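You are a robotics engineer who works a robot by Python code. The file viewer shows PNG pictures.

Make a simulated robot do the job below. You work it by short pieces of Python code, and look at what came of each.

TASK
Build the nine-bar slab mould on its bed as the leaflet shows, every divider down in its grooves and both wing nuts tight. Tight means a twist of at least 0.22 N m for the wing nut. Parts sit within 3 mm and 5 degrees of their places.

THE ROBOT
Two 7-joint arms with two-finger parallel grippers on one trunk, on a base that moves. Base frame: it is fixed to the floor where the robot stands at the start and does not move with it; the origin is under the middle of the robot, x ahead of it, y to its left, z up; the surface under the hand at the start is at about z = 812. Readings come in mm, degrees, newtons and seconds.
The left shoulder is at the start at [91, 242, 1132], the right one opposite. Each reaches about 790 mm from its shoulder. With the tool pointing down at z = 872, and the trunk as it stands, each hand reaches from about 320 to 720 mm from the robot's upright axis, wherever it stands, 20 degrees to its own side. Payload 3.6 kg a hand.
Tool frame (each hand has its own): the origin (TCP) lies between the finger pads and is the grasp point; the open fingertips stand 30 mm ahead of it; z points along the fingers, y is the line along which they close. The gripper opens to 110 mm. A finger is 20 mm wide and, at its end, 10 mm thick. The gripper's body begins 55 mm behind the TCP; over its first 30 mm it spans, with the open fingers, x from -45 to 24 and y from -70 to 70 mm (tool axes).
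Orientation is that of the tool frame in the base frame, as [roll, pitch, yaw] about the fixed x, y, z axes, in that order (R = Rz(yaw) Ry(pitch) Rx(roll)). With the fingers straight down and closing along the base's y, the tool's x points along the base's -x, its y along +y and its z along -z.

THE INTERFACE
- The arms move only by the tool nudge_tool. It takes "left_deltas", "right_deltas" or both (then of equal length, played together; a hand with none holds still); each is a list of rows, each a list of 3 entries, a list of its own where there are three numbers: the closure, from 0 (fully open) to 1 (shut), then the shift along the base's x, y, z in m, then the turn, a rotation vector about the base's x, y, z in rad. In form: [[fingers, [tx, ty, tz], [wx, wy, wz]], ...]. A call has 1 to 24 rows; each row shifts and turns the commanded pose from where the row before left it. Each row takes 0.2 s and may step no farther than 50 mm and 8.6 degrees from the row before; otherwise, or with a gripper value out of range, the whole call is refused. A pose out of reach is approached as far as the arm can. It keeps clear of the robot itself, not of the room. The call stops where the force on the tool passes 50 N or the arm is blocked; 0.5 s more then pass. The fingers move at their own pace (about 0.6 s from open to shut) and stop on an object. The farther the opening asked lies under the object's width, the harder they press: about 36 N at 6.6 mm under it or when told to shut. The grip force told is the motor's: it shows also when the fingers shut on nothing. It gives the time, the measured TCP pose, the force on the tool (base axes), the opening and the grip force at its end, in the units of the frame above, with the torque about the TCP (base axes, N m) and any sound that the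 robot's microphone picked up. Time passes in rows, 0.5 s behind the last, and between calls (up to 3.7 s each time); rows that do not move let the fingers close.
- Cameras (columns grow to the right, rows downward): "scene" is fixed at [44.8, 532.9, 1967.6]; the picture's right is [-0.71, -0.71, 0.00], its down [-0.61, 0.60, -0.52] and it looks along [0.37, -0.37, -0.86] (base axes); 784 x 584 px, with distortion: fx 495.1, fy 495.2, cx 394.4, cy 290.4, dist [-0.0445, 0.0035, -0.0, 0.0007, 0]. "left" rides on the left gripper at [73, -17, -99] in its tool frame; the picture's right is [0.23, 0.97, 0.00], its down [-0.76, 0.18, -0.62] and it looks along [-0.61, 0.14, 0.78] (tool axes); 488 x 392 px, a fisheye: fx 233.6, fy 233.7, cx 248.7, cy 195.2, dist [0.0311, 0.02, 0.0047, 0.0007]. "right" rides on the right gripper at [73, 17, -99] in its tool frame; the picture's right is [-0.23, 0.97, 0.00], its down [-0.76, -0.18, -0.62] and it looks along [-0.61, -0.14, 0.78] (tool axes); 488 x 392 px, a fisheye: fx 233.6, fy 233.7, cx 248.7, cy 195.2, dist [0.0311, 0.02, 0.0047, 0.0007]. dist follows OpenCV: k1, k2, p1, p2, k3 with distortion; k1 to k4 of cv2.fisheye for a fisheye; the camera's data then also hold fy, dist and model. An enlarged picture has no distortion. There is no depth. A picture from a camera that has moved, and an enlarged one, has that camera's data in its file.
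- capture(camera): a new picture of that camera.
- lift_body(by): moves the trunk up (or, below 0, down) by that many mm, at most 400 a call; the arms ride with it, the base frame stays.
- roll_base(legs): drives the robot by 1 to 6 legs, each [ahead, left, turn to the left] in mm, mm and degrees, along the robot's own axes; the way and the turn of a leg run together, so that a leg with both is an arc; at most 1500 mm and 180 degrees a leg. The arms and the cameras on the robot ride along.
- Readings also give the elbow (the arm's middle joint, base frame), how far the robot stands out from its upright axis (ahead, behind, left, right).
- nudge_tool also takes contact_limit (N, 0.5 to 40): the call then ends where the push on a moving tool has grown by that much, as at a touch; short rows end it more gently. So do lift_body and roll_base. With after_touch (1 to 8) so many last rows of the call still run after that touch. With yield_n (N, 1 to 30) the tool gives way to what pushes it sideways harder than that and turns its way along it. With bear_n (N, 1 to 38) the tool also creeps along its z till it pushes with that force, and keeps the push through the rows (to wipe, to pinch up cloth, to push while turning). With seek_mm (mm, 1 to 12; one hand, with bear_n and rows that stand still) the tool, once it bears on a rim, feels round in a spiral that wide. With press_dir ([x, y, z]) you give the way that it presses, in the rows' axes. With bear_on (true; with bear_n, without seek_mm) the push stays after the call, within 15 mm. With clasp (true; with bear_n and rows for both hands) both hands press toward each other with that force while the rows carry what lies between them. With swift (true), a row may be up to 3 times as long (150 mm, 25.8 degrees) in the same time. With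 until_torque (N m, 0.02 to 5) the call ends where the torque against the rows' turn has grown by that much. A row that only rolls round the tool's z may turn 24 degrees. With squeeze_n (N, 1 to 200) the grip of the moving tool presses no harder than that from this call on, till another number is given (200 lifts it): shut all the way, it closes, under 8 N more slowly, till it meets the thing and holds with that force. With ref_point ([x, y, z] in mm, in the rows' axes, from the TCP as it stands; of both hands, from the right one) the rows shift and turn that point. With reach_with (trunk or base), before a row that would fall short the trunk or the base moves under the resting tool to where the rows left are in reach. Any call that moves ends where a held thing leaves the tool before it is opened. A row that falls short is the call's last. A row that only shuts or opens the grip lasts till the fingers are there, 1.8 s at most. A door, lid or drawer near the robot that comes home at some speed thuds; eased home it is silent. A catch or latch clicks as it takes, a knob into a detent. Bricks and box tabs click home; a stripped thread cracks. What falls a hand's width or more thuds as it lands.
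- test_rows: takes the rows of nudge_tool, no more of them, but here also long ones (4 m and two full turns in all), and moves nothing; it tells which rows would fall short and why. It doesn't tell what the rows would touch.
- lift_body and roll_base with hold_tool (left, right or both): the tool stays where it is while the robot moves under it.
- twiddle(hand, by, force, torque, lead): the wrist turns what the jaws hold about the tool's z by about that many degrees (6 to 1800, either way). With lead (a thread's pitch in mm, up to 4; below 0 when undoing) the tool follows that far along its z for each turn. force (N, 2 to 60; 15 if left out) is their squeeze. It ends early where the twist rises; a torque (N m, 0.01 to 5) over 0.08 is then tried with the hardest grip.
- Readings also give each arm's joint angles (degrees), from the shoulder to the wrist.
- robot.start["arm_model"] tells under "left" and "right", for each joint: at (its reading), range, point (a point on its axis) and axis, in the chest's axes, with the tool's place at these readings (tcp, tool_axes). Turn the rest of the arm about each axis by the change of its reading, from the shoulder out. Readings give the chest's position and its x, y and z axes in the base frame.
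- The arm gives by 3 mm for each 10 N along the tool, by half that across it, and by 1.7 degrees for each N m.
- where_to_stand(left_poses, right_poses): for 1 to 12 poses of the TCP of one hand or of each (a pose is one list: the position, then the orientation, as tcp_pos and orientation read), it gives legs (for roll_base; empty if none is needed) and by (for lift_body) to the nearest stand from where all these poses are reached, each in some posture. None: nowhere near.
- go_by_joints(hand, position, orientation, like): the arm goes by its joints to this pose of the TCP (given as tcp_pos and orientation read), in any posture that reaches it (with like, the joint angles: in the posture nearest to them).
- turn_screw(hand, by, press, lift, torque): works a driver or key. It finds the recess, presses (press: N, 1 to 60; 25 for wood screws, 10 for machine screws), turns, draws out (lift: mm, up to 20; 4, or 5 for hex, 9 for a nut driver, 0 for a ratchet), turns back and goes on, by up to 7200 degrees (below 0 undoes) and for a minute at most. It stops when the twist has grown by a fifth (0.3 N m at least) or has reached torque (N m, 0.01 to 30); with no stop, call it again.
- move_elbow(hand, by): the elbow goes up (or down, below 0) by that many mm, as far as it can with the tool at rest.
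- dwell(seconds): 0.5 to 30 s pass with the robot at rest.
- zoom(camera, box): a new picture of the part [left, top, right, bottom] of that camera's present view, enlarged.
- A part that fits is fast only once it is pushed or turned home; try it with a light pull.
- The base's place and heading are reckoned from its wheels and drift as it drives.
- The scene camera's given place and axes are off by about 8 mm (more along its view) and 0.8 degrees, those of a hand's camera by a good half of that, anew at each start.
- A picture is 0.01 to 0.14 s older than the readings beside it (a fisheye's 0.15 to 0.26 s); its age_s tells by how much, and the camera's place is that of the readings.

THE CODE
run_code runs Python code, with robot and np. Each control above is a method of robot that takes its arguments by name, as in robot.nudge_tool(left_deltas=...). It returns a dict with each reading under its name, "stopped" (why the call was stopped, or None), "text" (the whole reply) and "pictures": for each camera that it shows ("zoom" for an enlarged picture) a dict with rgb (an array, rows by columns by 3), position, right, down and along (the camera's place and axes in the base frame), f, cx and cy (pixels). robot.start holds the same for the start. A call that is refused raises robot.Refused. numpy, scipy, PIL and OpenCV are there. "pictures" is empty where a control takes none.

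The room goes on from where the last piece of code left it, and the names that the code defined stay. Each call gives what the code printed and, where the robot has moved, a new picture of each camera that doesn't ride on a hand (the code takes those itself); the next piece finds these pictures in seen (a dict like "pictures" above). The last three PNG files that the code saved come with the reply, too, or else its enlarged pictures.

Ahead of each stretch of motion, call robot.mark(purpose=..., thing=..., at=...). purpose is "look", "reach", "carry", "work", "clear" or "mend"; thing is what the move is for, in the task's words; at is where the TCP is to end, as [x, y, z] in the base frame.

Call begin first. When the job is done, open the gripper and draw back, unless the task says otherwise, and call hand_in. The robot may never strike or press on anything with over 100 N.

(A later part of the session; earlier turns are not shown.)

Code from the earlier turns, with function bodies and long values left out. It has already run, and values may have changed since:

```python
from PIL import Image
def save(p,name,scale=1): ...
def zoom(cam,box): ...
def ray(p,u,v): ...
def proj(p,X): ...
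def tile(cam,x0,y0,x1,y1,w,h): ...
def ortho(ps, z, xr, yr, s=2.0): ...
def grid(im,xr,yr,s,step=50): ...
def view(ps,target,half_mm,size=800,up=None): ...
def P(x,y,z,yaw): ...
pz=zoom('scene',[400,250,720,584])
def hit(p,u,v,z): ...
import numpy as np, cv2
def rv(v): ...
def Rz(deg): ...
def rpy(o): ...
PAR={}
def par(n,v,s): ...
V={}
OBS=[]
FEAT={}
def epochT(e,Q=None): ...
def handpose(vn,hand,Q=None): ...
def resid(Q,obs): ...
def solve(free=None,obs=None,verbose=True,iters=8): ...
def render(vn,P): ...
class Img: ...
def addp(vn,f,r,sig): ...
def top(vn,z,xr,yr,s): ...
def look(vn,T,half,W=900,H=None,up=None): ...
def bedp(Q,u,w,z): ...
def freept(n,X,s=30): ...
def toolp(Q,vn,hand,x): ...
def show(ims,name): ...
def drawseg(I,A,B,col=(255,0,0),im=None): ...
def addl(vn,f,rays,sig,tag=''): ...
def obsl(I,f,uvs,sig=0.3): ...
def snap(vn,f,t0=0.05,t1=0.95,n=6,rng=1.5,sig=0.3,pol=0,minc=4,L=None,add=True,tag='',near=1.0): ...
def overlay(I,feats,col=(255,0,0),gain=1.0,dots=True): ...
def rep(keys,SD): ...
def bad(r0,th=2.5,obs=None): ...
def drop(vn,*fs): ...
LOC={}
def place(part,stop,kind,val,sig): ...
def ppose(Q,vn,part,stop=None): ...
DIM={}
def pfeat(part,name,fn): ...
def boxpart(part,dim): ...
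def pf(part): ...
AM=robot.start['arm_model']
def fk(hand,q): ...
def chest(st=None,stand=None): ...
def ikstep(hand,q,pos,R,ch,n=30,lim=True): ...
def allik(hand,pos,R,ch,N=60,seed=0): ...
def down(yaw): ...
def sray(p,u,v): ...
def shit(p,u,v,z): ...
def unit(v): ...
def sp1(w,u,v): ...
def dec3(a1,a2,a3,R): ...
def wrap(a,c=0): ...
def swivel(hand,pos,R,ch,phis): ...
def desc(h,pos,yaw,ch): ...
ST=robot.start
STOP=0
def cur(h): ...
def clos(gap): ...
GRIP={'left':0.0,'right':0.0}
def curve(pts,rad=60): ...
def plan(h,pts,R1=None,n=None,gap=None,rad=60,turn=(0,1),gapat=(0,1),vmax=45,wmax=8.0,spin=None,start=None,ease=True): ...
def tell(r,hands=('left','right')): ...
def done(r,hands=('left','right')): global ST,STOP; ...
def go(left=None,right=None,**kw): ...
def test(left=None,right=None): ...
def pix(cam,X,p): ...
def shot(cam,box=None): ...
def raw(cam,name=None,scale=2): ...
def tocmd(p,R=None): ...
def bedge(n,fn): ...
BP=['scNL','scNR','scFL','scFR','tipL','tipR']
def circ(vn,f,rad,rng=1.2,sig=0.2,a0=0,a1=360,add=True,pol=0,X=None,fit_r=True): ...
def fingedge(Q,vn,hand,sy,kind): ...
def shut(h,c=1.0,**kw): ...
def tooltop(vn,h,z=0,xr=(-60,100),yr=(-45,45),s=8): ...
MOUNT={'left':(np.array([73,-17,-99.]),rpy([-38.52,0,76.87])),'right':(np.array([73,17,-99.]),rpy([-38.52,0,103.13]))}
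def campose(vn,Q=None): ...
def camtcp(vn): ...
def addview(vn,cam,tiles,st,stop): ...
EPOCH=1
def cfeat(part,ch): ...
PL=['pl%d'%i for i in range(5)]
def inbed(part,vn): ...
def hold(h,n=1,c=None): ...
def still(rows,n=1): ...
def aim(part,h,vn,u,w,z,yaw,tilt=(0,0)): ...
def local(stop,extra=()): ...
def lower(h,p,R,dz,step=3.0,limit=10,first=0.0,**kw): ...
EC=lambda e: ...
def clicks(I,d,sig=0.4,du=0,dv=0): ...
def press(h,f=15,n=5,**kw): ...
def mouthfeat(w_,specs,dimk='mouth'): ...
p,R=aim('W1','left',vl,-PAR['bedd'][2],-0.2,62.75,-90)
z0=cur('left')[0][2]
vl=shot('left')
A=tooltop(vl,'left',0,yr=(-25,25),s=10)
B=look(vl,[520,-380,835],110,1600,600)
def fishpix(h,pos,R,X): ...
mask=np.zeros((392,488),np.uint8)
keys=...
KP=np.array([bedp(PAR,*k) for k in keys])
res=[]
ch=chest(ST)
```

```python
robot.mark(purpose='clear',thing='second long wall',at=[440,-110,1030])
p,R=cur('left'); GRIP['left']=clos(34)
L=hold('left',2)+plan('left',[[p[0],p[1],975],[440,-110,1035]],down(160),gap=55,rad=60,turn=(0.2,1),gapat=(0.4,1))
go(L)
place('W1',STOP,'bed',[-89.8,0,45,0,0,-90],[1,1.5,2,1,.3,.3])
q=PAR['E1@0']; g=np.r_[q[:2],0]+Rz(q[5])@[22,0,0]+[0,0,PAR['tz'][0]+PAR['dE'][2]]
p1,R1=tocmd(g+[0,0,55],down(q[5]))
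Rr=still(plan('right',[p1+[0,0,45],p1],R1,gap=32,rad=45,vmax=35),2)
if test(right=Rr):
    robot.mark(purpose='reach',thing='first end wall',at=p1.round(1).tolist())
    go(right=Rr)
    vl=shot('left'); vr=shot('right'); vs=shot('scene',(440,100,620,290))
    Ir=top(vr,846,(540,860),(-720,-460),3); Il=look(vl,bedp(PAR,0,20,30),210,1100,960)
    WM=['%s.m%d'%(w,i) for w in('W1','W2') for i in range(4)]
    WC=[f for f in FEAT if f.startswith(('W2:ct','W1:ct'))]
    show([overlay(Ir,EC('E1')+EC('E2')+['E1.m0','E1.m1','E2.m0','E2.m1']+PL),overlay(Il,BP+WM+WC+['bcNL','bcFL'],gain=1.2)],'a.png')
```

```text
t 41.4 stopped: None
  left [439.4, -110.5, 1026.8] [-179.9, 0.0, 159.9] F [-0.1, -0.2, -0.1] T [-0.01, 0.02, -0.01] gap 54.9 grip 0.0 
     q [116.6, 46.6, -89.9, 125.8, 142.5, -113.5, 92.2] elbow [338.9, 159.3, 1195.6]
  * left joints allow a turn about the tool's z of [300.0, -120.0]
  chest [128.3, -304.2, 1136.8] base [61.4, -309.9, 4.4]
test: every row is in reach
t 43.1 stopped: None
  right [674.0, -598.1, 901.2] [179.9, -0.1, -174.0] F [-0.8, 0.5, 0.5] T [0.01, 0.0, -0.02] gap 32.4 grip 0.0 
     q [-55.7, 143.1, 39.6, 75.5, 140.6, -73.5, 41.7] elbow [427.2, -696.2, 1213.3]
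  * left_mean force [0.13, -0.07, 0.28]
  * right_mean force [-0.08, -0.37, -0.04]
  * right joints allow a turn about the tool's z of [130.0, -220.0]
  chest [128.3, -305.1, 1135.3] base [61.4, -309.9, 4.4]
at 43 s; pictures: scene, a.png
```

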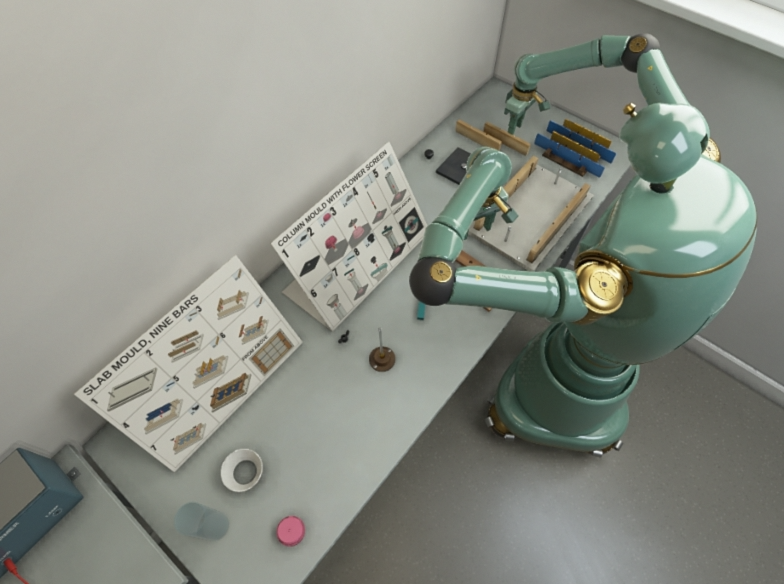

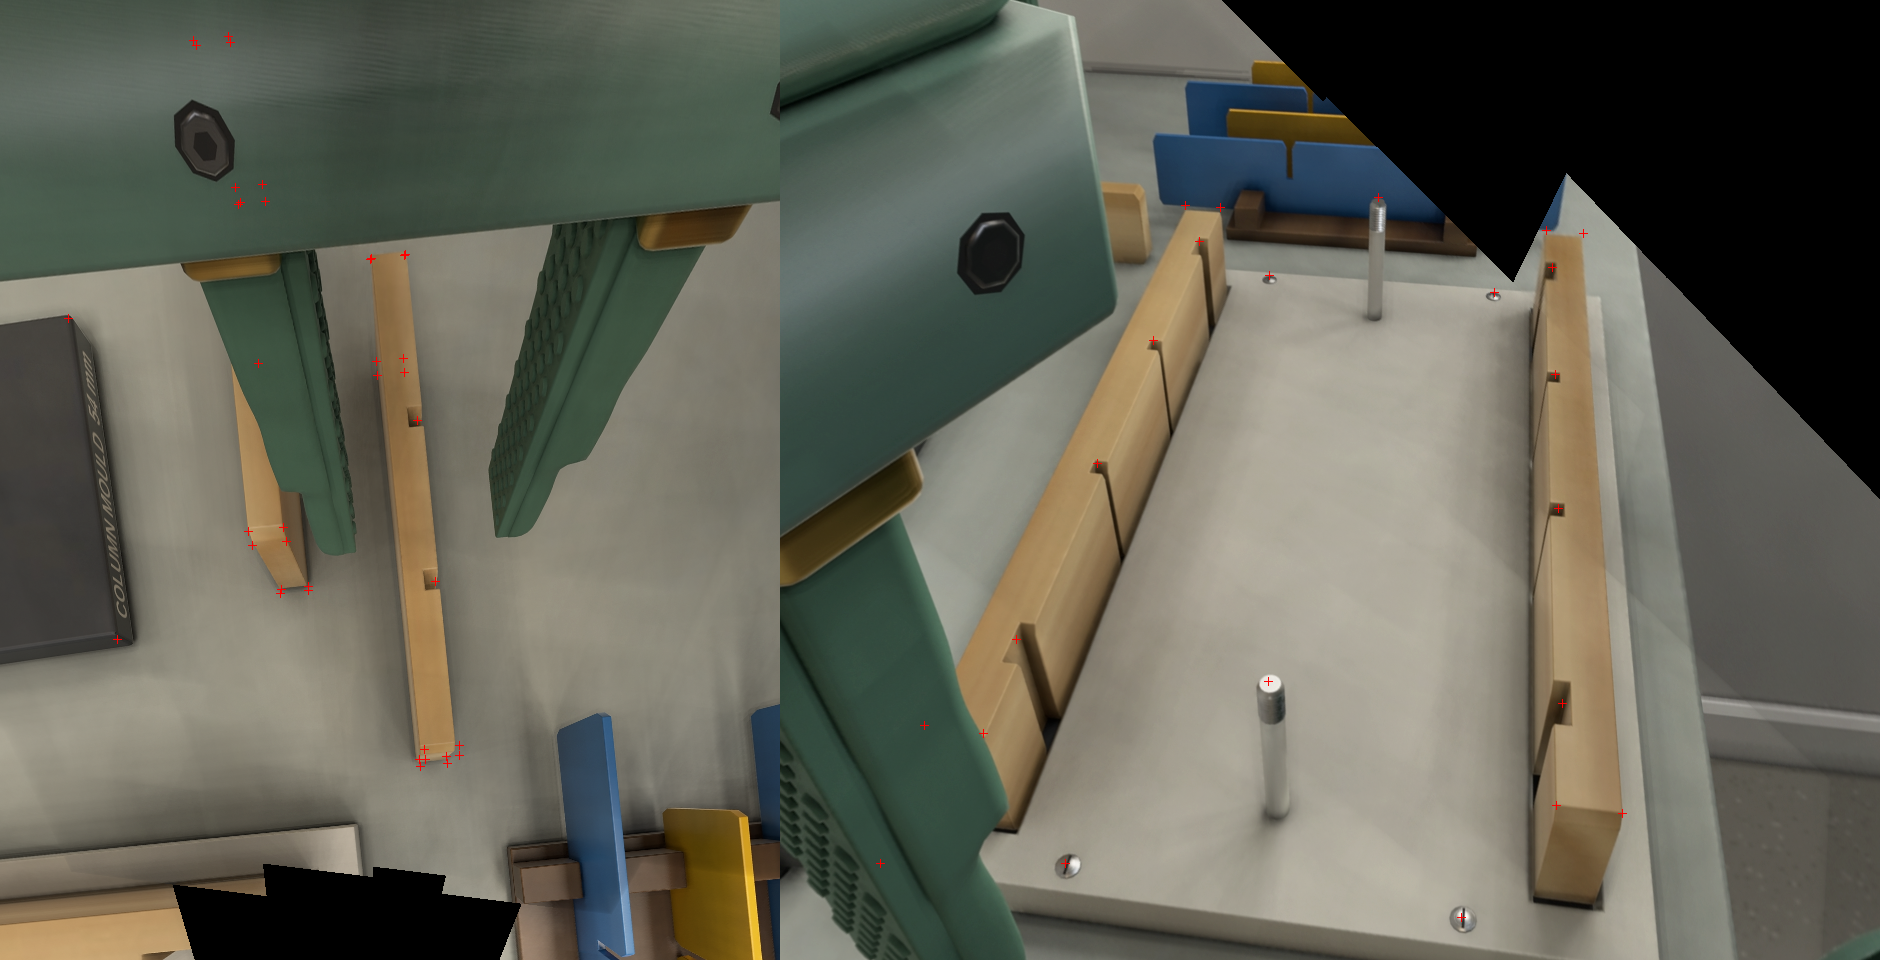

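```python
par('mouthE',[3.6,4.5],[.5,.7])
for e in('E1','E2'):
    mouthfeat(e,((-1,3,0),(1,3,0)),'mouthE')
    for i,sx in enumerate((-1,1)): pfeat(e,'m%d'%i,lambda d,sx=sx:[sx*d[3],d[1]-2.3,0])
clicks(Ir,{'E1.m0':(415,417),'E1.m1':(431,579),'E1:ct--':(372,256),'E1:ct-+':(407,253),'E1:ct+-':(421,747),'E1:ct++':(455,743),'E2:ct+-':(248,528),'E2:ct++':(283,525),'pl1':(71,317),'pl2':(119,634),'bcFR':(357,825)},0.45)
clicks(Il,{'tipL':(1270,683),'tipR':(1378,203),'scFL':(1068,865),'scNL':(1463,919),'scFR':(1269,279),'scNR':(1494,296),'W2.m3':(1018,643),'W2.m2':(1098,467),'W2.m1':(1154,345),'W1.m0':(1563,703),'W1.m1':(1557,510),'W1.m2':(1553,377),'W1.m3':(1550,270),'W1:ct-+':(1557,806),'W1:ct--':(1621,813)},0.5,du=780)
local(STOP)
print(snap(vl,'W1.t-',n=6,rng=1.2,sig=0.35),snap(vl,'W2.t-',0.05,0.7,n=5,rng=1.2,sig=0.35),snap(vr,'E1.t+',n=6,rng=1,sig=0.25))
print(snap(vs,'W1.t+',0.1,0.9,n=6,rng=1.5,sig=0.4),snap(vs,'W1.t-',0.1,0.9,n=6,rng=1.5,sig=0.4))
SD,r0=solve(); bad(r0,1.8); rep(['W1@16','W2@9','dE','E1@0','E2@0','n_17_left','n_17_right','c_right'],SD)
def reachaim(h,vn,pw,Rw):
    """reading-frame pose that takes the hand, as estimated at view vn, to the world pose"""
    ph,Rh=handpose(vn,h); Re,_=epochT(EPOCH); p0,R0=V[vn]['tcp'][h]
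    return p0+Re.T@(np.array(pw)-ph), Re.T@Rw@Rh.T@Re@R0
q=PAR['E1@0']; g=np.r_[q[:2],0]+Rz(q[5])@[22,0,0]+[0,0,PAR['tz'][0]+PAR['dE'][2]+2]
p1,R1=reachaim('right',vr,g,down(q[5])); print(p1)
Rr=still(plan('right',[p1+[0,0,25],p1],R1,gap=26,rad=20,vmax=20),1); test(right=Rr)
```

```text
[-0.04 -0.04 -0.08 -0.1  -0.03 -0.2 ] [ 0.05 -0.01  0.15  0.11  0.2 ] [-0.11 -0.04  0.09  0.19  0.32  0.45]
[-0.71  0.19  0.01 -0.   -0.2  -0.02] [-0.14 -0.17 -0.16 -0.22 -0.21 -0.18]
iters 4 n 744 rms 0.5
  off: r5 W2:cb-+ [0.06 0.7 ]
  off: r5 bcFR [-0.06 -0.63]
  off: l13 footL [1.17 0.39]
  off: r17 bcFR [-0.71  0.83]
W1@16 [-89.63  -0.52  45.03  -0.    -0.02 -89.98] +- [0.18 0.72 0.67 0.92 0.17 0.07]
W2@9 [89.96 -0.19 45.2  -0.26  0.04 90.01] +- [0.18 0.23 0.24 0.51 0.1  0.06]
dE [85.53  5.77 44.3  27.26  1.9 ] +- [0.19 0.07 0.21 0.38 1.  ]
E1@0 [ 692.59 -598.25    0.     -0.     -0.    186.1 ] +- [1.04 0.96 0.01 0.01 0.01 0.13]
E2@0 [ 765.29 -539.37   -0.     -0.      0.    186.43] +- [1.04 1.01 0.01 0.01 0.01 0.19]
n_17_left [ 0.3   0.68  0.57 -0.19 -0.08 -0.08] +- [0.72 0.61 0.8  0.1  0.14 0.09]
n_17_right [-1.28 -0.49  1.18  0.11  0.15  0.25] +- [0.48 0.46 0.62 0.17 0.17 0.12]
c_right [-3.4  -0.41 -7.93  0.08 -0.01 -0.1 ] +- [0.25 0.59 0.72 0.1  0.09 0.07]
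[ 671.89 -598.54  846.73]
test: every row is in reach
at 43 s; pictures: scene
```

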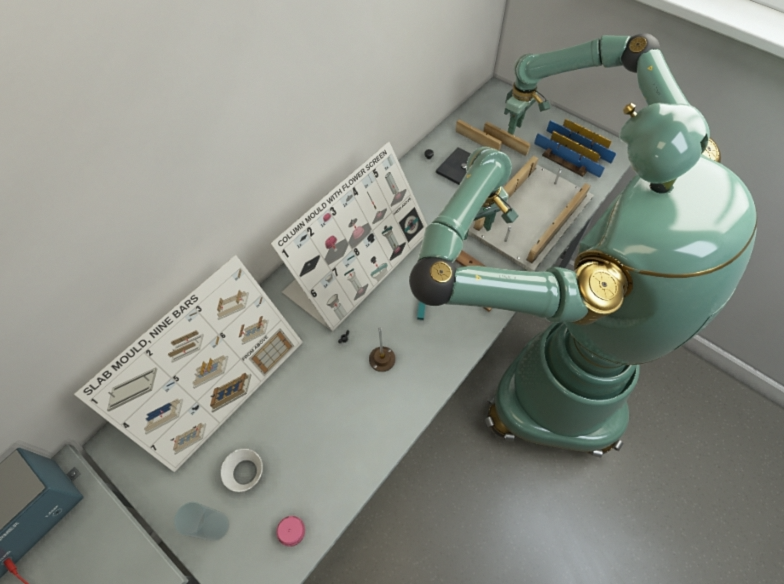

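```python
def branch(h,pos,R,ch,step=6):
    s=[a for a in swivel(h,pos,R,ch,range(-60,150,step)) if a[1][5]<0 and a[3]>-1]
    for nm,sel in(('q2>90',lambda q:q[1]>90 and q[0]<60),('other',lambda q:not(q[1]>90 and q[0]<60))):
        t=[a for a in s if sel(a[1])]
        if t:
            b=max(t,key=lambda a:a[3]); print('   ',nm,'phi',t[0][0],'..',t[-1][0],'best',b[0],'marg',round(b[3]),b[1].round(),b[2].round())
        else: print('   ',nm,'none')
ch=chest(ST)
for nm,pos,yaw in(('now',cur('right')[0],186),('E1',p1,186),('E1 up',p1+[0,0,100],186),('mid',[560,-450,950],186),('endL',tocmd(bedp(PAR,-22,123,95)),186),('endL',tocmd(bedp(PAR,-22,123,47)),186)):
    print(nm); branch('right',pos,down(yaw),ch,3)
```

```text
now
    q2>90 phi 42 .. 66 best 57 marg 6 [-59. 141.  47.  75. 136. -78.  45.] [ 427. -706. 1196.]
    other phi -60 .. 147 best 102 marg 48 [  86.   45.  -72.   75.  116. -115.   64.] [ 415. -727. 1077.]
E1
    q2>90 phi 42 .. 54 best 48 marg 2 [-63. 145.  39.  73. 137. -66.  39.] [ 440. -689. 1183.]
    other phi -60 .. 147 best 102 marg 55 [  79.   44.  -71.   73.  109. -108.   60.] [ 411. -723. 1050.]
E1 up
    q2>90 phi 42 .. 75 best 63 marg 9 [-57. 138.  53.  76. 137. -88.  50.] [ 417. -716. 1208.]
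    other phi -60 .. 135 best 102 marg 41 [  92.   46.  -73.   76.  123. -121.   69.] [ 417. -730. 1101.]
mid
    q2>90 phi 57 .. 78 best 72 marg 6 [-60. 141.  67. 107. 128. -90.  89.] [ 429. -699. 1205.]
    other phi 39 .. 123 best 84 marg 37 [ 109.   41.  -98.  107.  127. -103.   96.] [ 432. -709. 1159.]
endL
    q2>90 none
    other phi 9 .. 123 best 51 marg 25 [ 130.    5. -121.  119.  122.  -63.  116.] [ 448. -526. 1269.]
endL
    q2>90 none
    other phi 9 .. 129 best 60 marg 26 [ 118.    7. -120.  118.  112.  -68.  123.] [ 470. -530. 1207.]
at 43 s; pictures: none, as the robot has not moved
```

```python
for stand in [(66,-235,6),(70,-240,8)]:
    ch=chest(ST,stand); print('STAND',stand,'shoulder',ch[0]+ch[1]@np.array(AM['right']['point'][1]))
    for nm,pos,yaw in(('E1 up',[672,-520,950],186),('mid',[580,-530,950],276),('endR hover',tocmd(bedp(PAR,22,-123,120)),6),('endR',tocmd(bedp(PAR,22,-123,47)),6),('E2',[743.5,-541,848],186),('E2 hover',[743.5,-541,950],186),('endL',tocmd(bedp(PAR,-22,123,47)),186),('yel2',[515,-803,852],186),('blueN',tocmd(bedp(PAR,-27,0,55)),276)):
        print(' ',nm); branch('right',np.array(pos,float),down(yaw),ch,3)
V[vs]['tiles']+=tile('scene',540,200,700,380,130,98); V['s0']['tiles']+=[pz]
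Ia=look('s0',[180,100,1000],150,800); Ib=look('s13',[235,-200,1000],150,800); show([Ia.rgb,Ib.rgb],'a.png')
```

```text
STAND (66, -235, 6) shoulder [ 177.67 -466.38 1131.66]
  E1 up
    q2>90 phi 39 .. 78 best 63 marg 12 [-54. 135.  51.  80. 137. -87.  52.] [ 422. -645. 1213.]
    other phi -60 .. 132 best 102 marg 40 [  91.   49.  -72.   80.  124. -122.   71.] [ 422. -660. 1101.]
  mid
    q2>90 phi 30 .. 84 best 66 marg 25 [-41. 122.  42. 106. 129. -84. -28.] [ 363. -701. 1226.]
    other phi -48 .. 123 best 87 marg 37 [ 109.   65.  -98.  106.  127. -107.  -15.] [ 362. -720. 1148.]
  endR hover
    q2>90 phi 27 .. 87 best 48 marg 15 [ -14.  130.    7.  129.  124.  -60. -119.] [ 314. -691. 1302.]
    other phi -42 .. 120 best 81 marg 15 [ 135.   76. -128.  129.  123.  -98. -100.] [ 300. -752. 1170.]
  endR
    q2>90 phi 24 .. 78 best 45 marg 17 [ -30.  129.    9.  127.  107.  -51. -113.] [ 355. -688. 1263.]
    other phi -45 .. 129 best 75 marg 17 [ 122.   74. -130.  127.  107.  -84. -103.] [ 315. -747. 1152.]
  E2
    q2>90 none
    other phi -60 .. 147 best 84 marg 42 [ 93.  34. -94.  44. 120. -95.  38.] [ 463. -588. 1091.]
  E2 hover
    q2>90 phi 57 .. 66 best 63 marg 1 [-65. 146.  58.  49. 144. -95.  38.] [ 461. -590. 1180.]
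    other phi -60 .. 147 best 102 marg 45 [  96.   36.  -76.   49.  119. -118.   51.] [ 461. -599. 1116.]
  endL
    q2>90 none
    other phi 24 .. 126 best 48 marg 13 [ 129.   14. -134.  131.  103.  -54.  121.] [ 464. -493. 1256.]
  yel2
    q2>90 phi -18 .. 75 best 75 marg 46 [ -6.  91.  -1.  84. 118. -85.  19.] [ 241. -773. 1129.]
    other phi -60 .. 147 best 102 marg 54 [   4.   74.   10.   84.  110. -110.   27.] [ 229. -764. 1048.]
  blueN
    q2>90 phi 42 .. 75 best 48 marg 3 [-42. 142.  30. 141.  97. -54.  15.] [ 415. -621. 1266.]
    other phi 51 .. 123 best 57 marg 3 [ 132.   45. -142.  141.   99.  -64.   17.] [ 412. -648. 1233.]
STAND (70, -240, 8) shoulder [ 189.68 -467.34 1131.66]
  E1 up
    q2>90 phi 36 .. 78 best 63 marg 15 [-51. 132.  48.  84. 136. -86.  53.] [ 427. -653. 1217.]
    other phi -60 .. 129 best 102 marg 40 [  90.   53.  -71.   84.  124. -123.   74.] [ 427. -669. 1099.]
  mid
    q2>90 phi 30 .. 84 best 66 marg 27 [-37. 120.  38. 109. 129. -84. -26.] [ 368. -706. 1229.]
    other phi -51 .. 123 best 84 marg 35 [ 116.   68. -107.  109.  127. -103.  -16.] [ 367. -724. 1160.]
  endR hover
    q2>90 phi 27 .. 87 best 42 marg 12 [  -9.  134.   -1.  132.  124.  -53. -122.] [ 324. -675. 1324.]
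    other phi -42 .. 120 best 84 marg 12 [ 134.   81. -125.  132.  123. -101.  -97.] [ 304. -758. 1157.]
  endR
    q2>90 phi 24 .. 78 best 39 marg 14 [ -26.  132.    2.  130.  105.  -44. -113.] [ 371. -673. 1283.]
    other phi -48 .. 126 best 78 marg 14 [ 118.   79. -125.  130.  106.  -88. -101.] [ 317. -753. 1140.]
  E2
    q2>90 none
    other phi -60 .. 147 best 93 marg 49 [  88.   40.  -83.   51.  114. -100.   44.] [ 465. -607. 1077.]
  E2 hover
    q2>90 phi 45 .. 69 best 60 marg 5 [-61. 142.  52.  55. 145. -92.  39.] [ 466. -602. 1192.]
    other phi -60 .. 147 best 102 marg 44 [  95.   41.  -75.   55.  120. -119.   55.] [ 465. -615. 1113.]
  endL
    q2>90 none
    other phi 24 .. 126 best 48 marg 11 [ 129.   15. -134.  133.  102.  -54.  124.] [ 476. -489. 1257.]
  yel2
    q2>90 phi -24 .. 72 best 72 marg 46 [ 54.  95. -64.  87. 118. -82.  18.] [ 244. -776. 1140.]
    other phi -60 .. 147 best 102 marg 53 [ -10.   73.   24.   87.  110. -111.   28.] [ 228. -766. 1046.]
  blueN
    q2>90 phi 42 .. 75 best 42 marg 1 [-38. 146.  24. 143.  93. -47.  18.] [ 428. -600. 1285.]
    other phi 54 .. 123 best 57 marg 1 [ 133.   46. -144.  143.   97.  -65.   20.] [ 424. -648. 1233.]
at 43 s; pictures: a.png
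```

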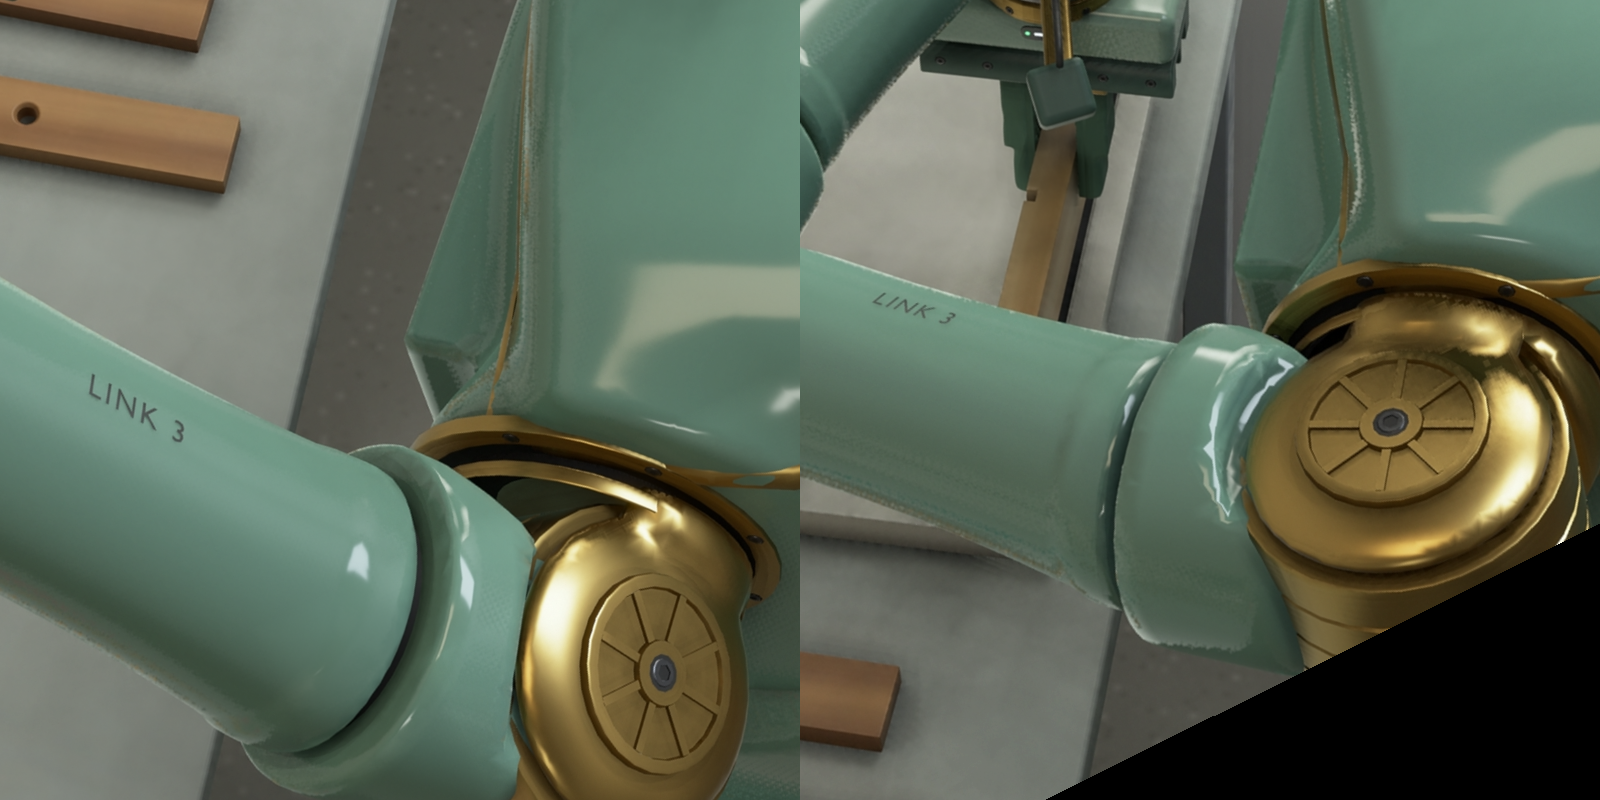

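```python
def marg(h,pos,yaw,ch,hi=False):
    s=[a for a in swivel(h,np.array(pos,float),down(yaw),ch,range(24,120,8)) if a[1][5]<0]
    s=[a for a in s if (a[1][1]>90 and a[1][0]<60)==hi]
    return round(max([a[3] for a in s])) if s else -99
B=lambda u,w,z: tocmd(bedp(PAR,u,w,z))
for stand in [(50,-255,4.4),(55,-255,4.4),(55,-255,7),(45,-260,8),(60,-255,2)]:
    ch=chest(ST,stand)
    print(stand,'hi:',[marg('right',*a,ch,True) for a in(([672,-545,950],186),(B(22,-123,120),6),(B(22,-123,47),6))],
      'E2',marg('right',[738,-541,848],186,ch),marg('right',[738,-541,950],186,ch),'endL',marg('right',B(-27,123,47),186,ch),marg('right',B(-27,123,130),186,ch),
      'blueN',marg('right',B(-27,0,55),276,ch),marg('right',B(-27,0,130),276,ch),'yel',marg('right',B(0,-39,55),186,ch),marg('right',B(0,-39,130),186,ch),'nutR',marg('right',B(0,-142,80),186,ch),
      'L:',marg('left',B(0,142,70),186,ch),marg('left',[440,-110,1027],160,ch),marg('left',[532,258,830],100,ch))
# chest corner from two stands
c0,R0=campose('s0'); r0_=R0@Ia.rayc(407,337); c1,R1_=campose('s13'); r1_=R1_@Ib.rayc(1237-800,264)
Rr_=Rz(4.5); t=np.array([61.4,-311.3,0])-Rr_@np.array([3.5,0,0])
c1b=Rr_.T@(c1-t); r1b=Rr_.T@r1_
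x=np.linalg.lstsq(np.stack([r0_,-r1b],1),c1b-c0,rcond=None)[0]; print('chest corner',c0+r0_*x[0],c1b+r1b*x[1])
```

```text
(50, -255, 4.4) hi: [7, 19, 21] E2 30 37 endL 19 17 blueN 9 7 yel 14 12 nutR 16 L: 29 24 56
(55, -255, 4.4) hi: [8, 18, 20] E2 35 40 endL 18 16 blueN 8 6 yel 13 11 nutR 15 L: 29 23 56
(55, -255, 7) hi: [11, 16, 18] E2 42 45 endL 16 14 blueN 5 4 yel 10 9 nutR 13 L: 26 24 56
(45, -260, 8) hi: [10, 17, 19] E2 38 43 endL 17 15 blueN 7 5 yel 12 10 nutR 14 L: 25 24 57
(60, -255, 2) hi: [5, 19, 19] E2 31 37 endL 19 17 blueN 9 7 yel 14 12 nutR 16 L: 32 19 56
chest corner [ 167.    133.84 1124.01] [ 166.09  133.87 1123.86]
at 43 s; pictures: none, as the robot has not moved
```

```python
robot.mark(purpose='reach',thing='first end wall',at=cur('right')[0].tolist())
r=done(robot.roll_base(legs=[[-7,59,0]],hold_tool='both')); print(r['stands out'])
EPOCH=2; par('ep2',PAR['ep1'],[3,3,0.5,0.3])
vl=shot('left'); vr=shot('right')
Ir=top(vr,846,(540,860),(-720,-460),3); Il=look(vl,bedp(PAR,0,20,30),210,1100,960)
show([overlay(Ir,EC('E1')+EC('E2')+['E1.m0','E1.m1','E2.m0','E2.m1']+PL),overlay(Il,BP+WM+WC+['bcNL','bcFL'],gain=1.2)],'a.png')
```

```text
t 45.0 stopped: None
  left [440.9, -109.4, 1027.0] [180.0, -0.1, 159.8] F [0.1, 0.3, 0.1] T [0.02, 0.01, 0.0] gap 54.9 grip 0.0 
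     q [116.4, 34.9, -89.4, 120.2, 141.8, -111.8, 97.4] elbow [370.5, 170.1, 1202.9]
  right [673.4, -598.9, 901.1] [179.8, -0.1, -174.0] F [0.3, 0.0, -0.6] T [-0.04, -0.01, -0.02] gap 32.4 grip 0.0 
     q [-57.5, 139.2, 40.2, 67.9, 142.6, -77.1, 33.3] elbow [411.7, -657.2, 1198.6]
  chest [118.6, -247.4, 1134.4] base [45.8, -251.0, 4.7]
[656.0, 293.0, 455.0, 507.0]
at 45 s; pictures: scene, a.png
```

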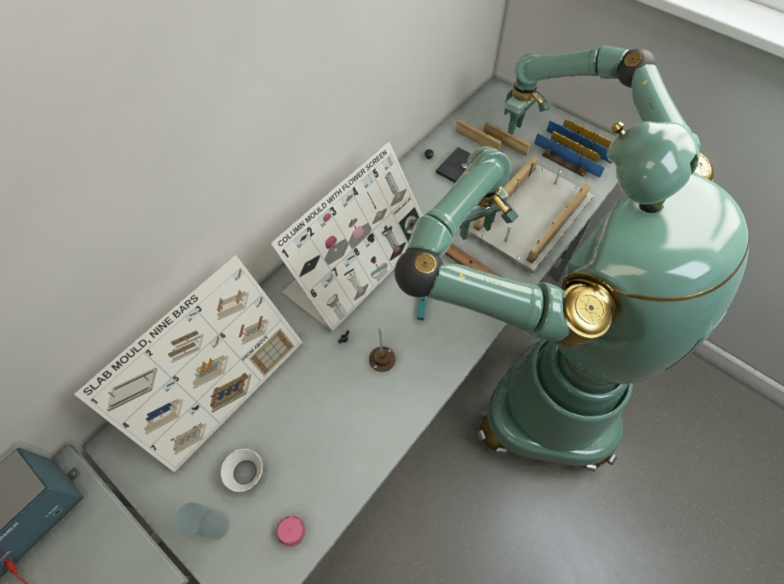

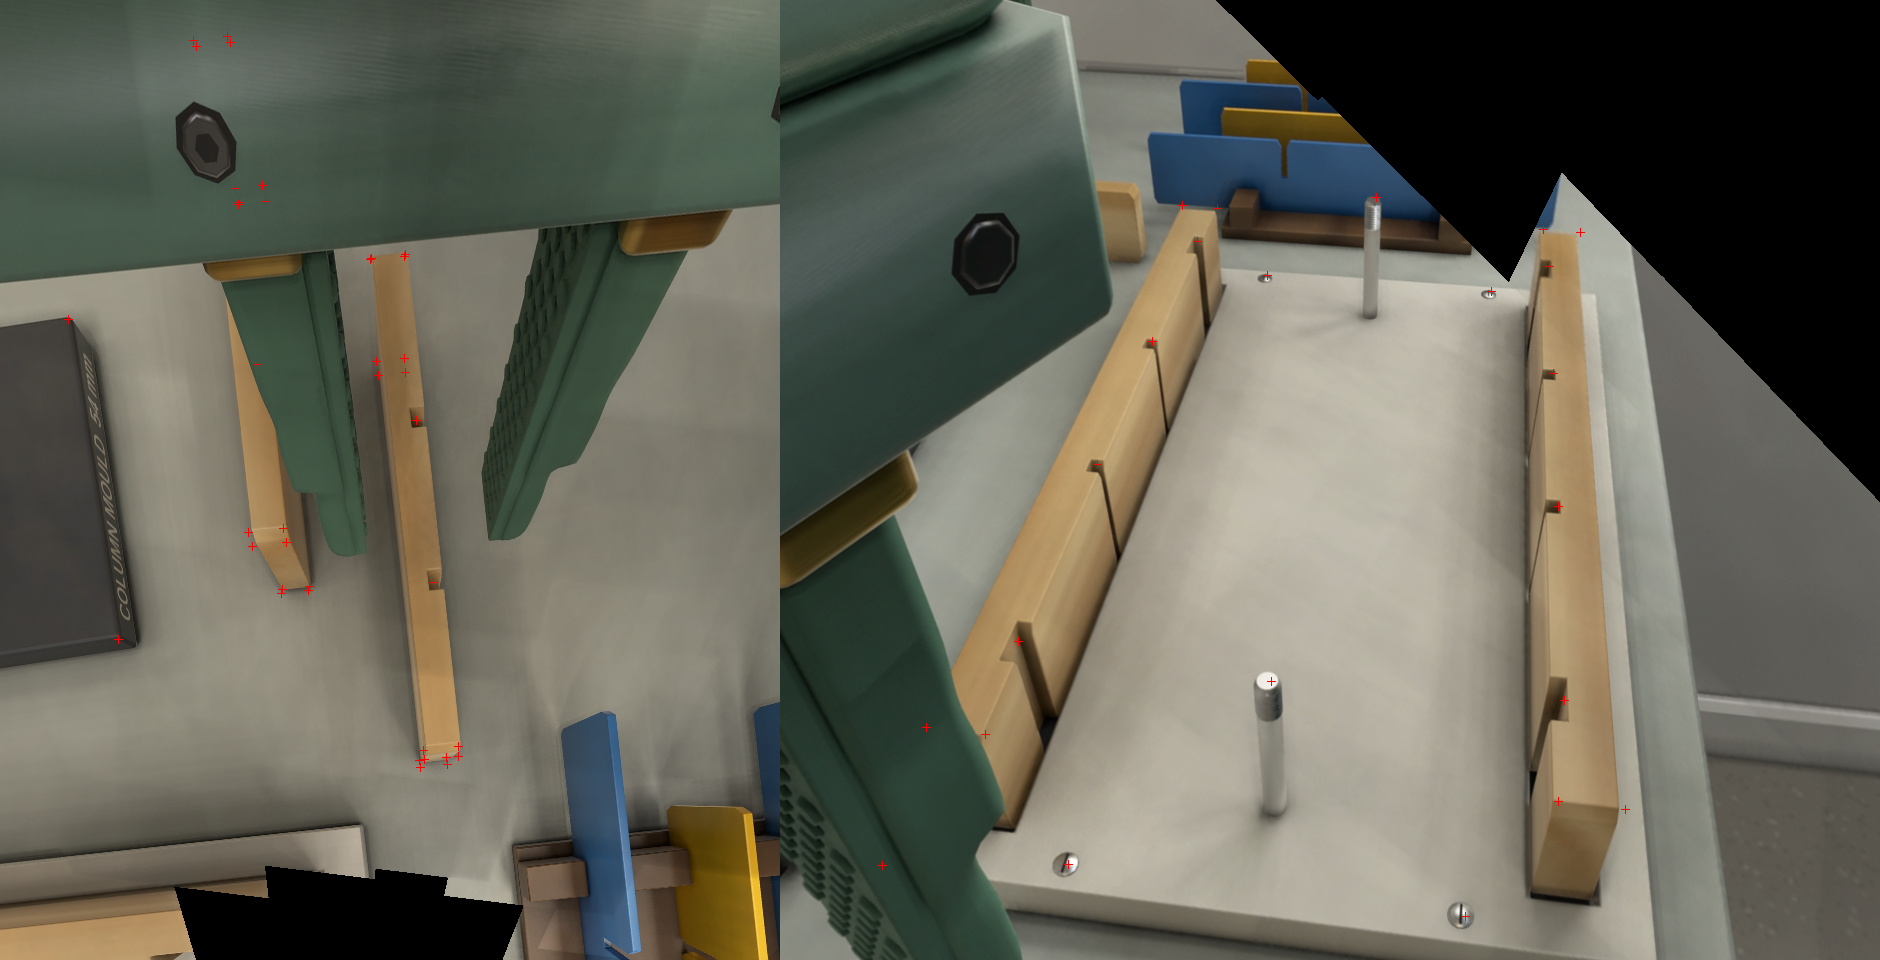

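```python
src6=r'''
def boxes(vn):
    out=[]
    for part in LOC:
        if part not in DIM or not [l for l in LOC[part] if l[0]<=V[vn]['stop']]: continue
        p,R=ppose(PAR,vn,part); d=PAR[DIM[part]]; out.append((part,p+R@np.array([0,0,-d[2]/2]),R,np.array([d[0],d[1],d[2]/2])))
    d=PAR['bedd']; out.append(('bed',bedp(PAR,0,0,-8.5),Rz(PAR['bed'][3]),np.array([d[0],d[1],8.5])))
    for s in(1,-1): out.append(('stud%d'%s,bedp(PAR,0,s*d[7],32),np.eye(3),np.array([4,4,32.])))
    for h in('left','right'):
        p,R=handpose(vn,h); g=V[vn]['gap'][h]/2
        for s in(1,-1):
            out.append(('hand',p+R@np.array([0,s*(g+5.5),-13]),R,np.array([10.5,5.5,43.5])))
            out.append(('hand',p+R@np.array([0,s*(g+9),-23]),R,np.array([11,9,34])))
        out.append(('hand',p+R@np.array([-10,0,-72]),R,np.array([35.5,72,18])))
        if V[vn]['cam']!=h:
            out.append(('hand',p+R@np.array([0,0,-150]),R,np.array([70,70,70]))); out.append(('hand',p+R@np.array([70,0,-115]),R,np.array([35,40,35])))
    return out
def visible(vn,X,own,bx=None,grow=1.2):
    c,_=campose(vn); X=np.atleast_2d(X); ok=np.ones(len(X),bool)
    for nm,p,R,h in (boxes(vn) if bx is None else bx):
        hh=h-0.35 if nm==own else h+(grow if nm!='bed' else -0.5)
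        o=(c-p)@R; d=(X-c)@R; d=np.where(np.abs(d)<1e-9,1e-9,d)
        t0=((-hh-o)/d); t1=((hh-o)/d); lo=np.minimum(t0,t1).max(1); hi=np.maximum(t0,t1).min(1)
        ok&=~((lo<hi)&(lo<1)&(hi>0))
    return ok
def owner(f):
    for s in '.;:':
        if s in f: return f.split(s)[0]
    return 'bed'
def snapv(vn,f,rng,sig,step=30,nmax=6,minc=4,bx=None,skip=None):
    c,R=campose(vn); A,B=np.asarray(FEAT[f](PAR,vn)); ln=np.linalg.norm(B-A); e=(B-A)/ln
    L=min(5,ln*0.8); ts=np.linspace(L/2/ln+0.02,1-L/2/ln-0.02,max(1,int(ln/6))) if ln>12 else np.array([.5])
    X=A+ts[:,None]*(B-A); own=owner(f)
    ok=visible(vn,X-e*L/2,own,bx)&visible(vn,X+e*L/2,own,bx)
    if skip is not None: ok&=~skip(X)
    ok&=render(vn,X[None]).sum(-1)[0]>0
    ts=ts[ok]; OBS[:]=[o for o in OBS if not(o['v']==vn and o['f']==f)]
    if not len(ts): return np.zeros(0)
    n=int(min(nmax,max(1,round(len(ts)*6/step)))); ts=ts[np.round(np.linspace(0,len(ts)-1,n)).astype(int)] if n>1 else ts[[len(ts)//2]]
    offs=[]; rays=[]
    for t in ts:
        o=snap(vn,f,t-.5*L/ln,t+.5*L/ln,n=1,rng=rng,minc=minc,L=L,add=False)[0]
        if np.isfinite(o):
            P=A+t*(B-A); nn=unit(np.cross(unit(P-c),e)); rays.append(unit((P+o*nn-c)@R)); offs.append(o)
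    if rays:
        D=np.linalg.norm(A+ts.mean()*(B-A)-c); addl(vn,f,rays,max(sig,D/max(p['f'] for p in V[vn]['tiles'])*0.9))
    return np.array(offs)
def prune(stop,th=3.0):
    obs=[o for o in OBS if V[o['v']]['stop']==stop]; n=0
    for o,r in zip(obs,resid(PAR,obs)):
        if o['t']=='l':
            k=np.abs(r)<th; n+=(~k).sum(); o['r']=o['r'][k]; o['D']=o['D'][k]
        elif np.abs(r).max()>th+1: o['dead']=1; n+=1
    OBS[:]=[o for o in OBS if not o.get('dead') and len(o['r'])]
    return n
def register(views,edges,extra=(),rngs=(2.5,1.2,0.8),circles=True,sig=0.25):
    stop=V[views[0]]['stop']
    for rng in rngs:
        for vn in views:
            bx=boxes(vn)
            for f in edges: snapv(vn,f,rng if ';' not in f and '.g' not in f else min(rng,1.5),sig,bx=bx)
            if circles:
                for f,rad,own in [(s,3.9,'bed') for s in('scNL','scNR','scFL','scFR')]:
                    X=FEAT[f](PAR,vn)
                    if visible(vn,X+np.array([[5,0,.5],[-5,0,.5],[0,5,.5],[0,-5,.5]]),own,bx).all():
                        r=circ(vn,f,rad,rng=min(rng,2),sig=0.35)
                        if r is None or abs(r[2]-rad)>0.6 or r[3]>0.25: drop(vn,f)
        SD,r0=local(stop,extra)
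    n=prune(stop); SD,r0=local(stop,extra); r=np.concatenate(r0)
    print('registered',views,'points',len(r),'dropped',n,'rms',np.sqrt(np.mean(r**2)).round(2))
    return SD
def plan_gap(rows,h,gap,at=0.3):
    k=int(at*len(rows))
    for i,r in enumerate(rows): r[0]=GRIP[h] if i<k else clos(gap)
    return rows
'''
open('ba6.py','w').write(src6); exec(src6)
WE=[w+'.'+e for w in('W1','W2') for e in['t+','t-']+['g%d%s'%(i,s) for i in range(4) for s in 'ab']+['v++','v+-','v-+','v--']]
BE2=['beN','beF','beL','beR']
for w_ in('E1','E2'):
    for nx,sx in(('+',1),('-',-1)): pfeat(w_,'e'+nx,lambda d,sx=sx:[[sx*d[0],-d[1],-3],[sx*d[0],d[1],-3]])
EE=lambda e:[e+'.'+k for k in('t+','t-','v++','v+-','v-+','v--')]+[f for f in FEAT if f.startswith(e+';')]
clicks(Ir,{'E1.m0':(417,418),'E1.m1':(434,580),'E1:ct--':(374,256),'E1:ct-+':(409,253),'E1:ct+-':(424,747),'E1:ct++':(459,743),'E2:ct+-':(252,529),'E2:ct++':(286,526),'pl1':(72,318),'pl2':(122,636)},0.45)
clicks(Il,{'tipL':(1267,681),'tipR':(1373,202)},0.4,du=780)
import time; t=time.time()
SD=register([vl,vr],WE+BE2+['E1.t+','E1.t-'],['ep2']); print(time.time()-t); rep(['ep2','n_18_left','n_18_right'],SD)
Il=look(vl,bedp(PAR,0,20,30),210,1100,960); Image.fromarray(overlay(Il,WE+BE2+BP,gain=1.2)).save('a.png')
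q=PAR['E1@0']; g=np.r_[q[:2],0]+Rz(q[5])@[22,0,0]+[0,0,PAR['tz'][0]+PAR['dE'][2]+2]
p1,R1=reachaim('right',vr,g,down(q[5])); print(p1)
Rr=still(plan_gap(plan('right',[p1+[0,0,25],p1],R1,rad=20,vmax=20),'right',26),1); test(right=Rr)
```

```text
registered ['l18', 'r18'] points 93 dropped 0 rms 0.8
3.9907138347625732
ep2 [-1.61 -0.92  0.04  0.15] +- [0.91 0.91 0.11 0.29]
n_18_left [ 0.03  0.19  0.47 -0.17 -0.06 -0.01] +- [1.02 0.91 0.44 0.05 0.09 0.11]
n_18_right [-0.33 -0.05  2.15 -0.05  0.33  0.05] +- [1.01 0.92 0.42 0.15 0.15 0.12]
[ 672.49 -599.79  845.61]
test: every row is in reach
at 45 s; pictures: scene, a.png
```

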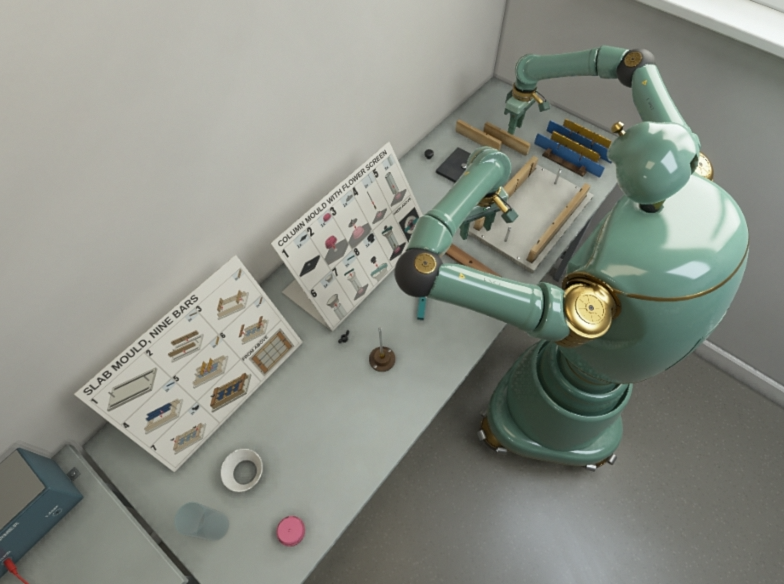

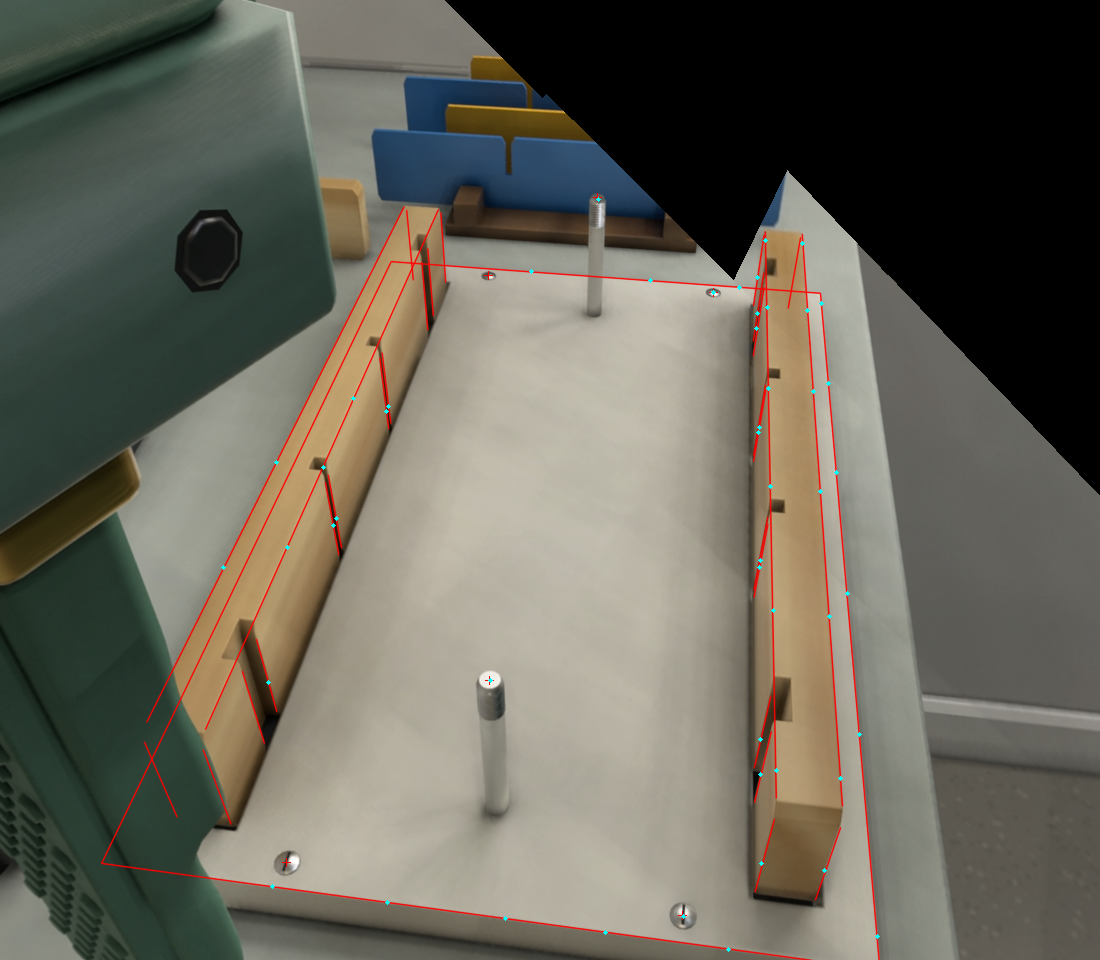

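```python
robot.mark(purpose='reach',thing='first end wall',at=p1.round(1).tolist())
go(right=Rr+hold('right',1,1.0))
place('E1',STOP,'right',[-22,0,-2,0,0,0],[3,0.5,2.5,0.4,0.5,0.4])
p,R=cur('right')
p2,R2=tocmd(bedp(PAR,22,-122.9,45+9+44.3+2),down(PAR['bed'][3]))
Rr=plan('right',[[p[0],p[1],955],[p2[0],p2[1],955],p2],R2,rad=[45,30],turn=(0.2,0.88),spin=180,wmax=8.5); print(len(Rr)); test(right=Rr)
vr=shot('right'); A=tooltop(vr,'right',-2,xr=(-60,100),yr=(-25,25),s=10); Image.fromarray(overlay(A,EE('E1')+EC('E1'))).save('a.png')
```

```text
t 47.0 stopped: None
  right [671.6, -598.3, 845.9] [179.9, 0.5, -174.0] F [1.1, 0.2, -0.4] T [-0.02, 0.03, 0.02] gap 11.5 grip 36.5 
     q [-64.4, 140.0, 40.3, 66.1, 139.0, -69.4, 30.4] elbow [416.3, -654.5, 1171.3]
  * left_mean force [0.07, 0.24, -0.1]
  * right_mean force [0.03, 0.14, 0.01]
  * right joints allow a turn about the tool's z of [150.0, -200.0]
  chest [118.4, -247.3, 1134.5] base [45.8, -251.1, 4.7]
26
test: every row is in reach
at 47 s; pictures: scene, a.png
```

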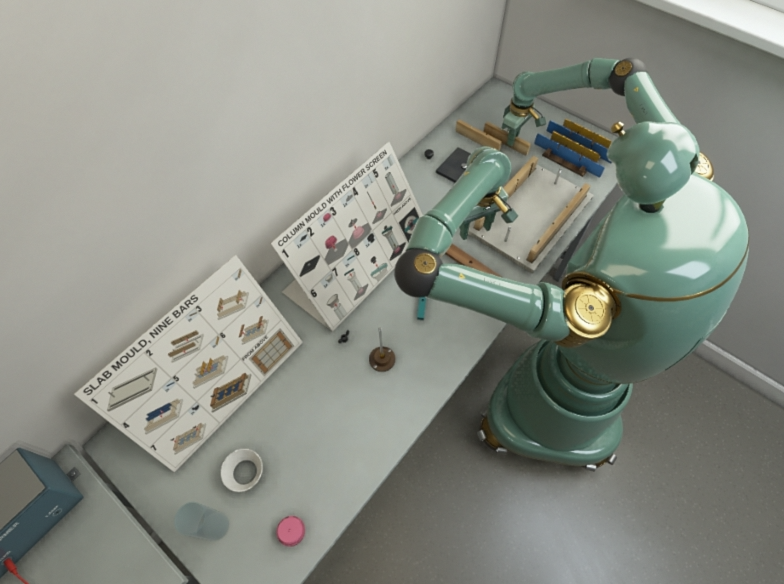

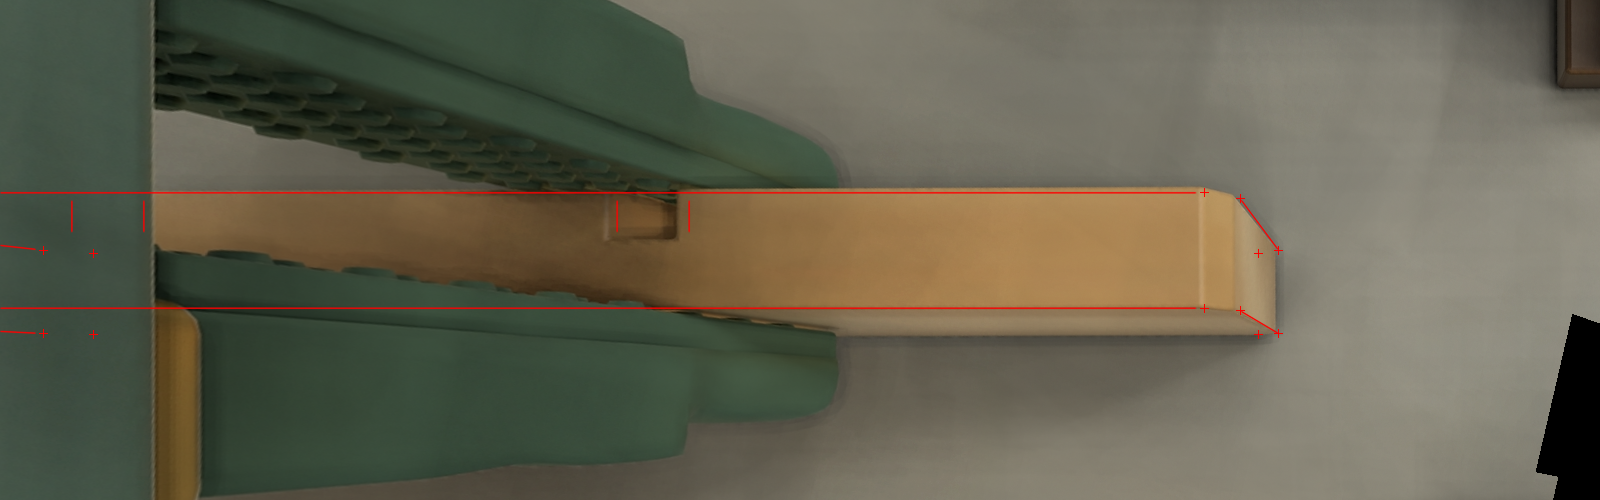

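```python
clicks(A,{'E1:ct++':(1201,187),'E1:ct+-':(1201,308),'E1:cm++':(1235,194),'E1:cm+-':(1235,310),'E1:cb++':(1276,250),'E1:cb+-':(1276,333)},0.15)
obsl(A,'E1;k1a',[(606,215)],0.15); obsl(A,'E1;k1b',[(679,215)],0.15); obsl(A,'E1.t+',[(750,188),(1150,187)],0.15); obsl(A,'E1.t-',[(750,307),(1150,308)],0.2)
robot.mark(purpose='carry',thing='first end wall',at=p2.round(1).tolist())
go(right=still(Rr,2))
vl=shot('left',(0,40,200,260)); vr=shot('right')
key='E1@%d'%LOC['E1'][-1][0]
SD=register([vr,vl],WE+BE2+['E1.t+','E1.t-','E1.b+','E1.b-','E1.v++','E1.v-+'],[key]); rep([key,'n_%d_right'%STOP,'n_%d_left'%STOP],SD)
print(inbed('E1',vr))
Ir=top(vr,864,(420,600),(-630,-420),4.5); Il=look(vl,bedp(PAR,0,-123,50),120,900,810)
show([overlay(Ir,WE+BE2+BP+EE('E1')+WM),overlay(Il,WE+EE('E1')+['E1.b+'],gain=1.2)],'a.png')
```

```text
t 53.1 stopped: None
  right [484.6, -533.1, 919.9] [-179.7, -0.2, 6.0] F [-0.1, -0.3, 0.2] T [-0.03, -0.02, -0.01] gap 11.5 grip 35.9 
     q [-49.7, 112.4, 52.5, 124.7, 119.2, -89.4, -102.0] elbow [308.4, -754.8, 1179.5]
  * left_mean force [0.19, 0.56, -0.05]
  * right_mean force [0.31, 0.28, -1.0]
  * right joints allow a turn about the tool's z of [300.0, -70.0]
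  chest [118.5, -247.1, 1132.9] base [45.8, -251.2, 4.7]
registered ['r20', 'l20'] points 104 dropped 2 rms 0.75
E1@19 [-22.28  -0.21  -0.31  -0.09  -0.27  -0.04] +- [0.36 0.19 0.37 0.24 0.33 0.18]
n_20_right [ 0.42 -0.42 -1.1  -0.1  -0.07 -0.05] +- [0.13 0.23 0.37 0.08 0.07 0.03]
n_20_left [ 0.91 -1.55 -0.42 -0.19 -0.1  -0.03] +- [0.39 0.19 0.4  0.06 0.1  0.03]
[   1.28 -125.29   99.65    0.11   -0.53   -0.23]
at 53 s; pictures: scene, a.png
```

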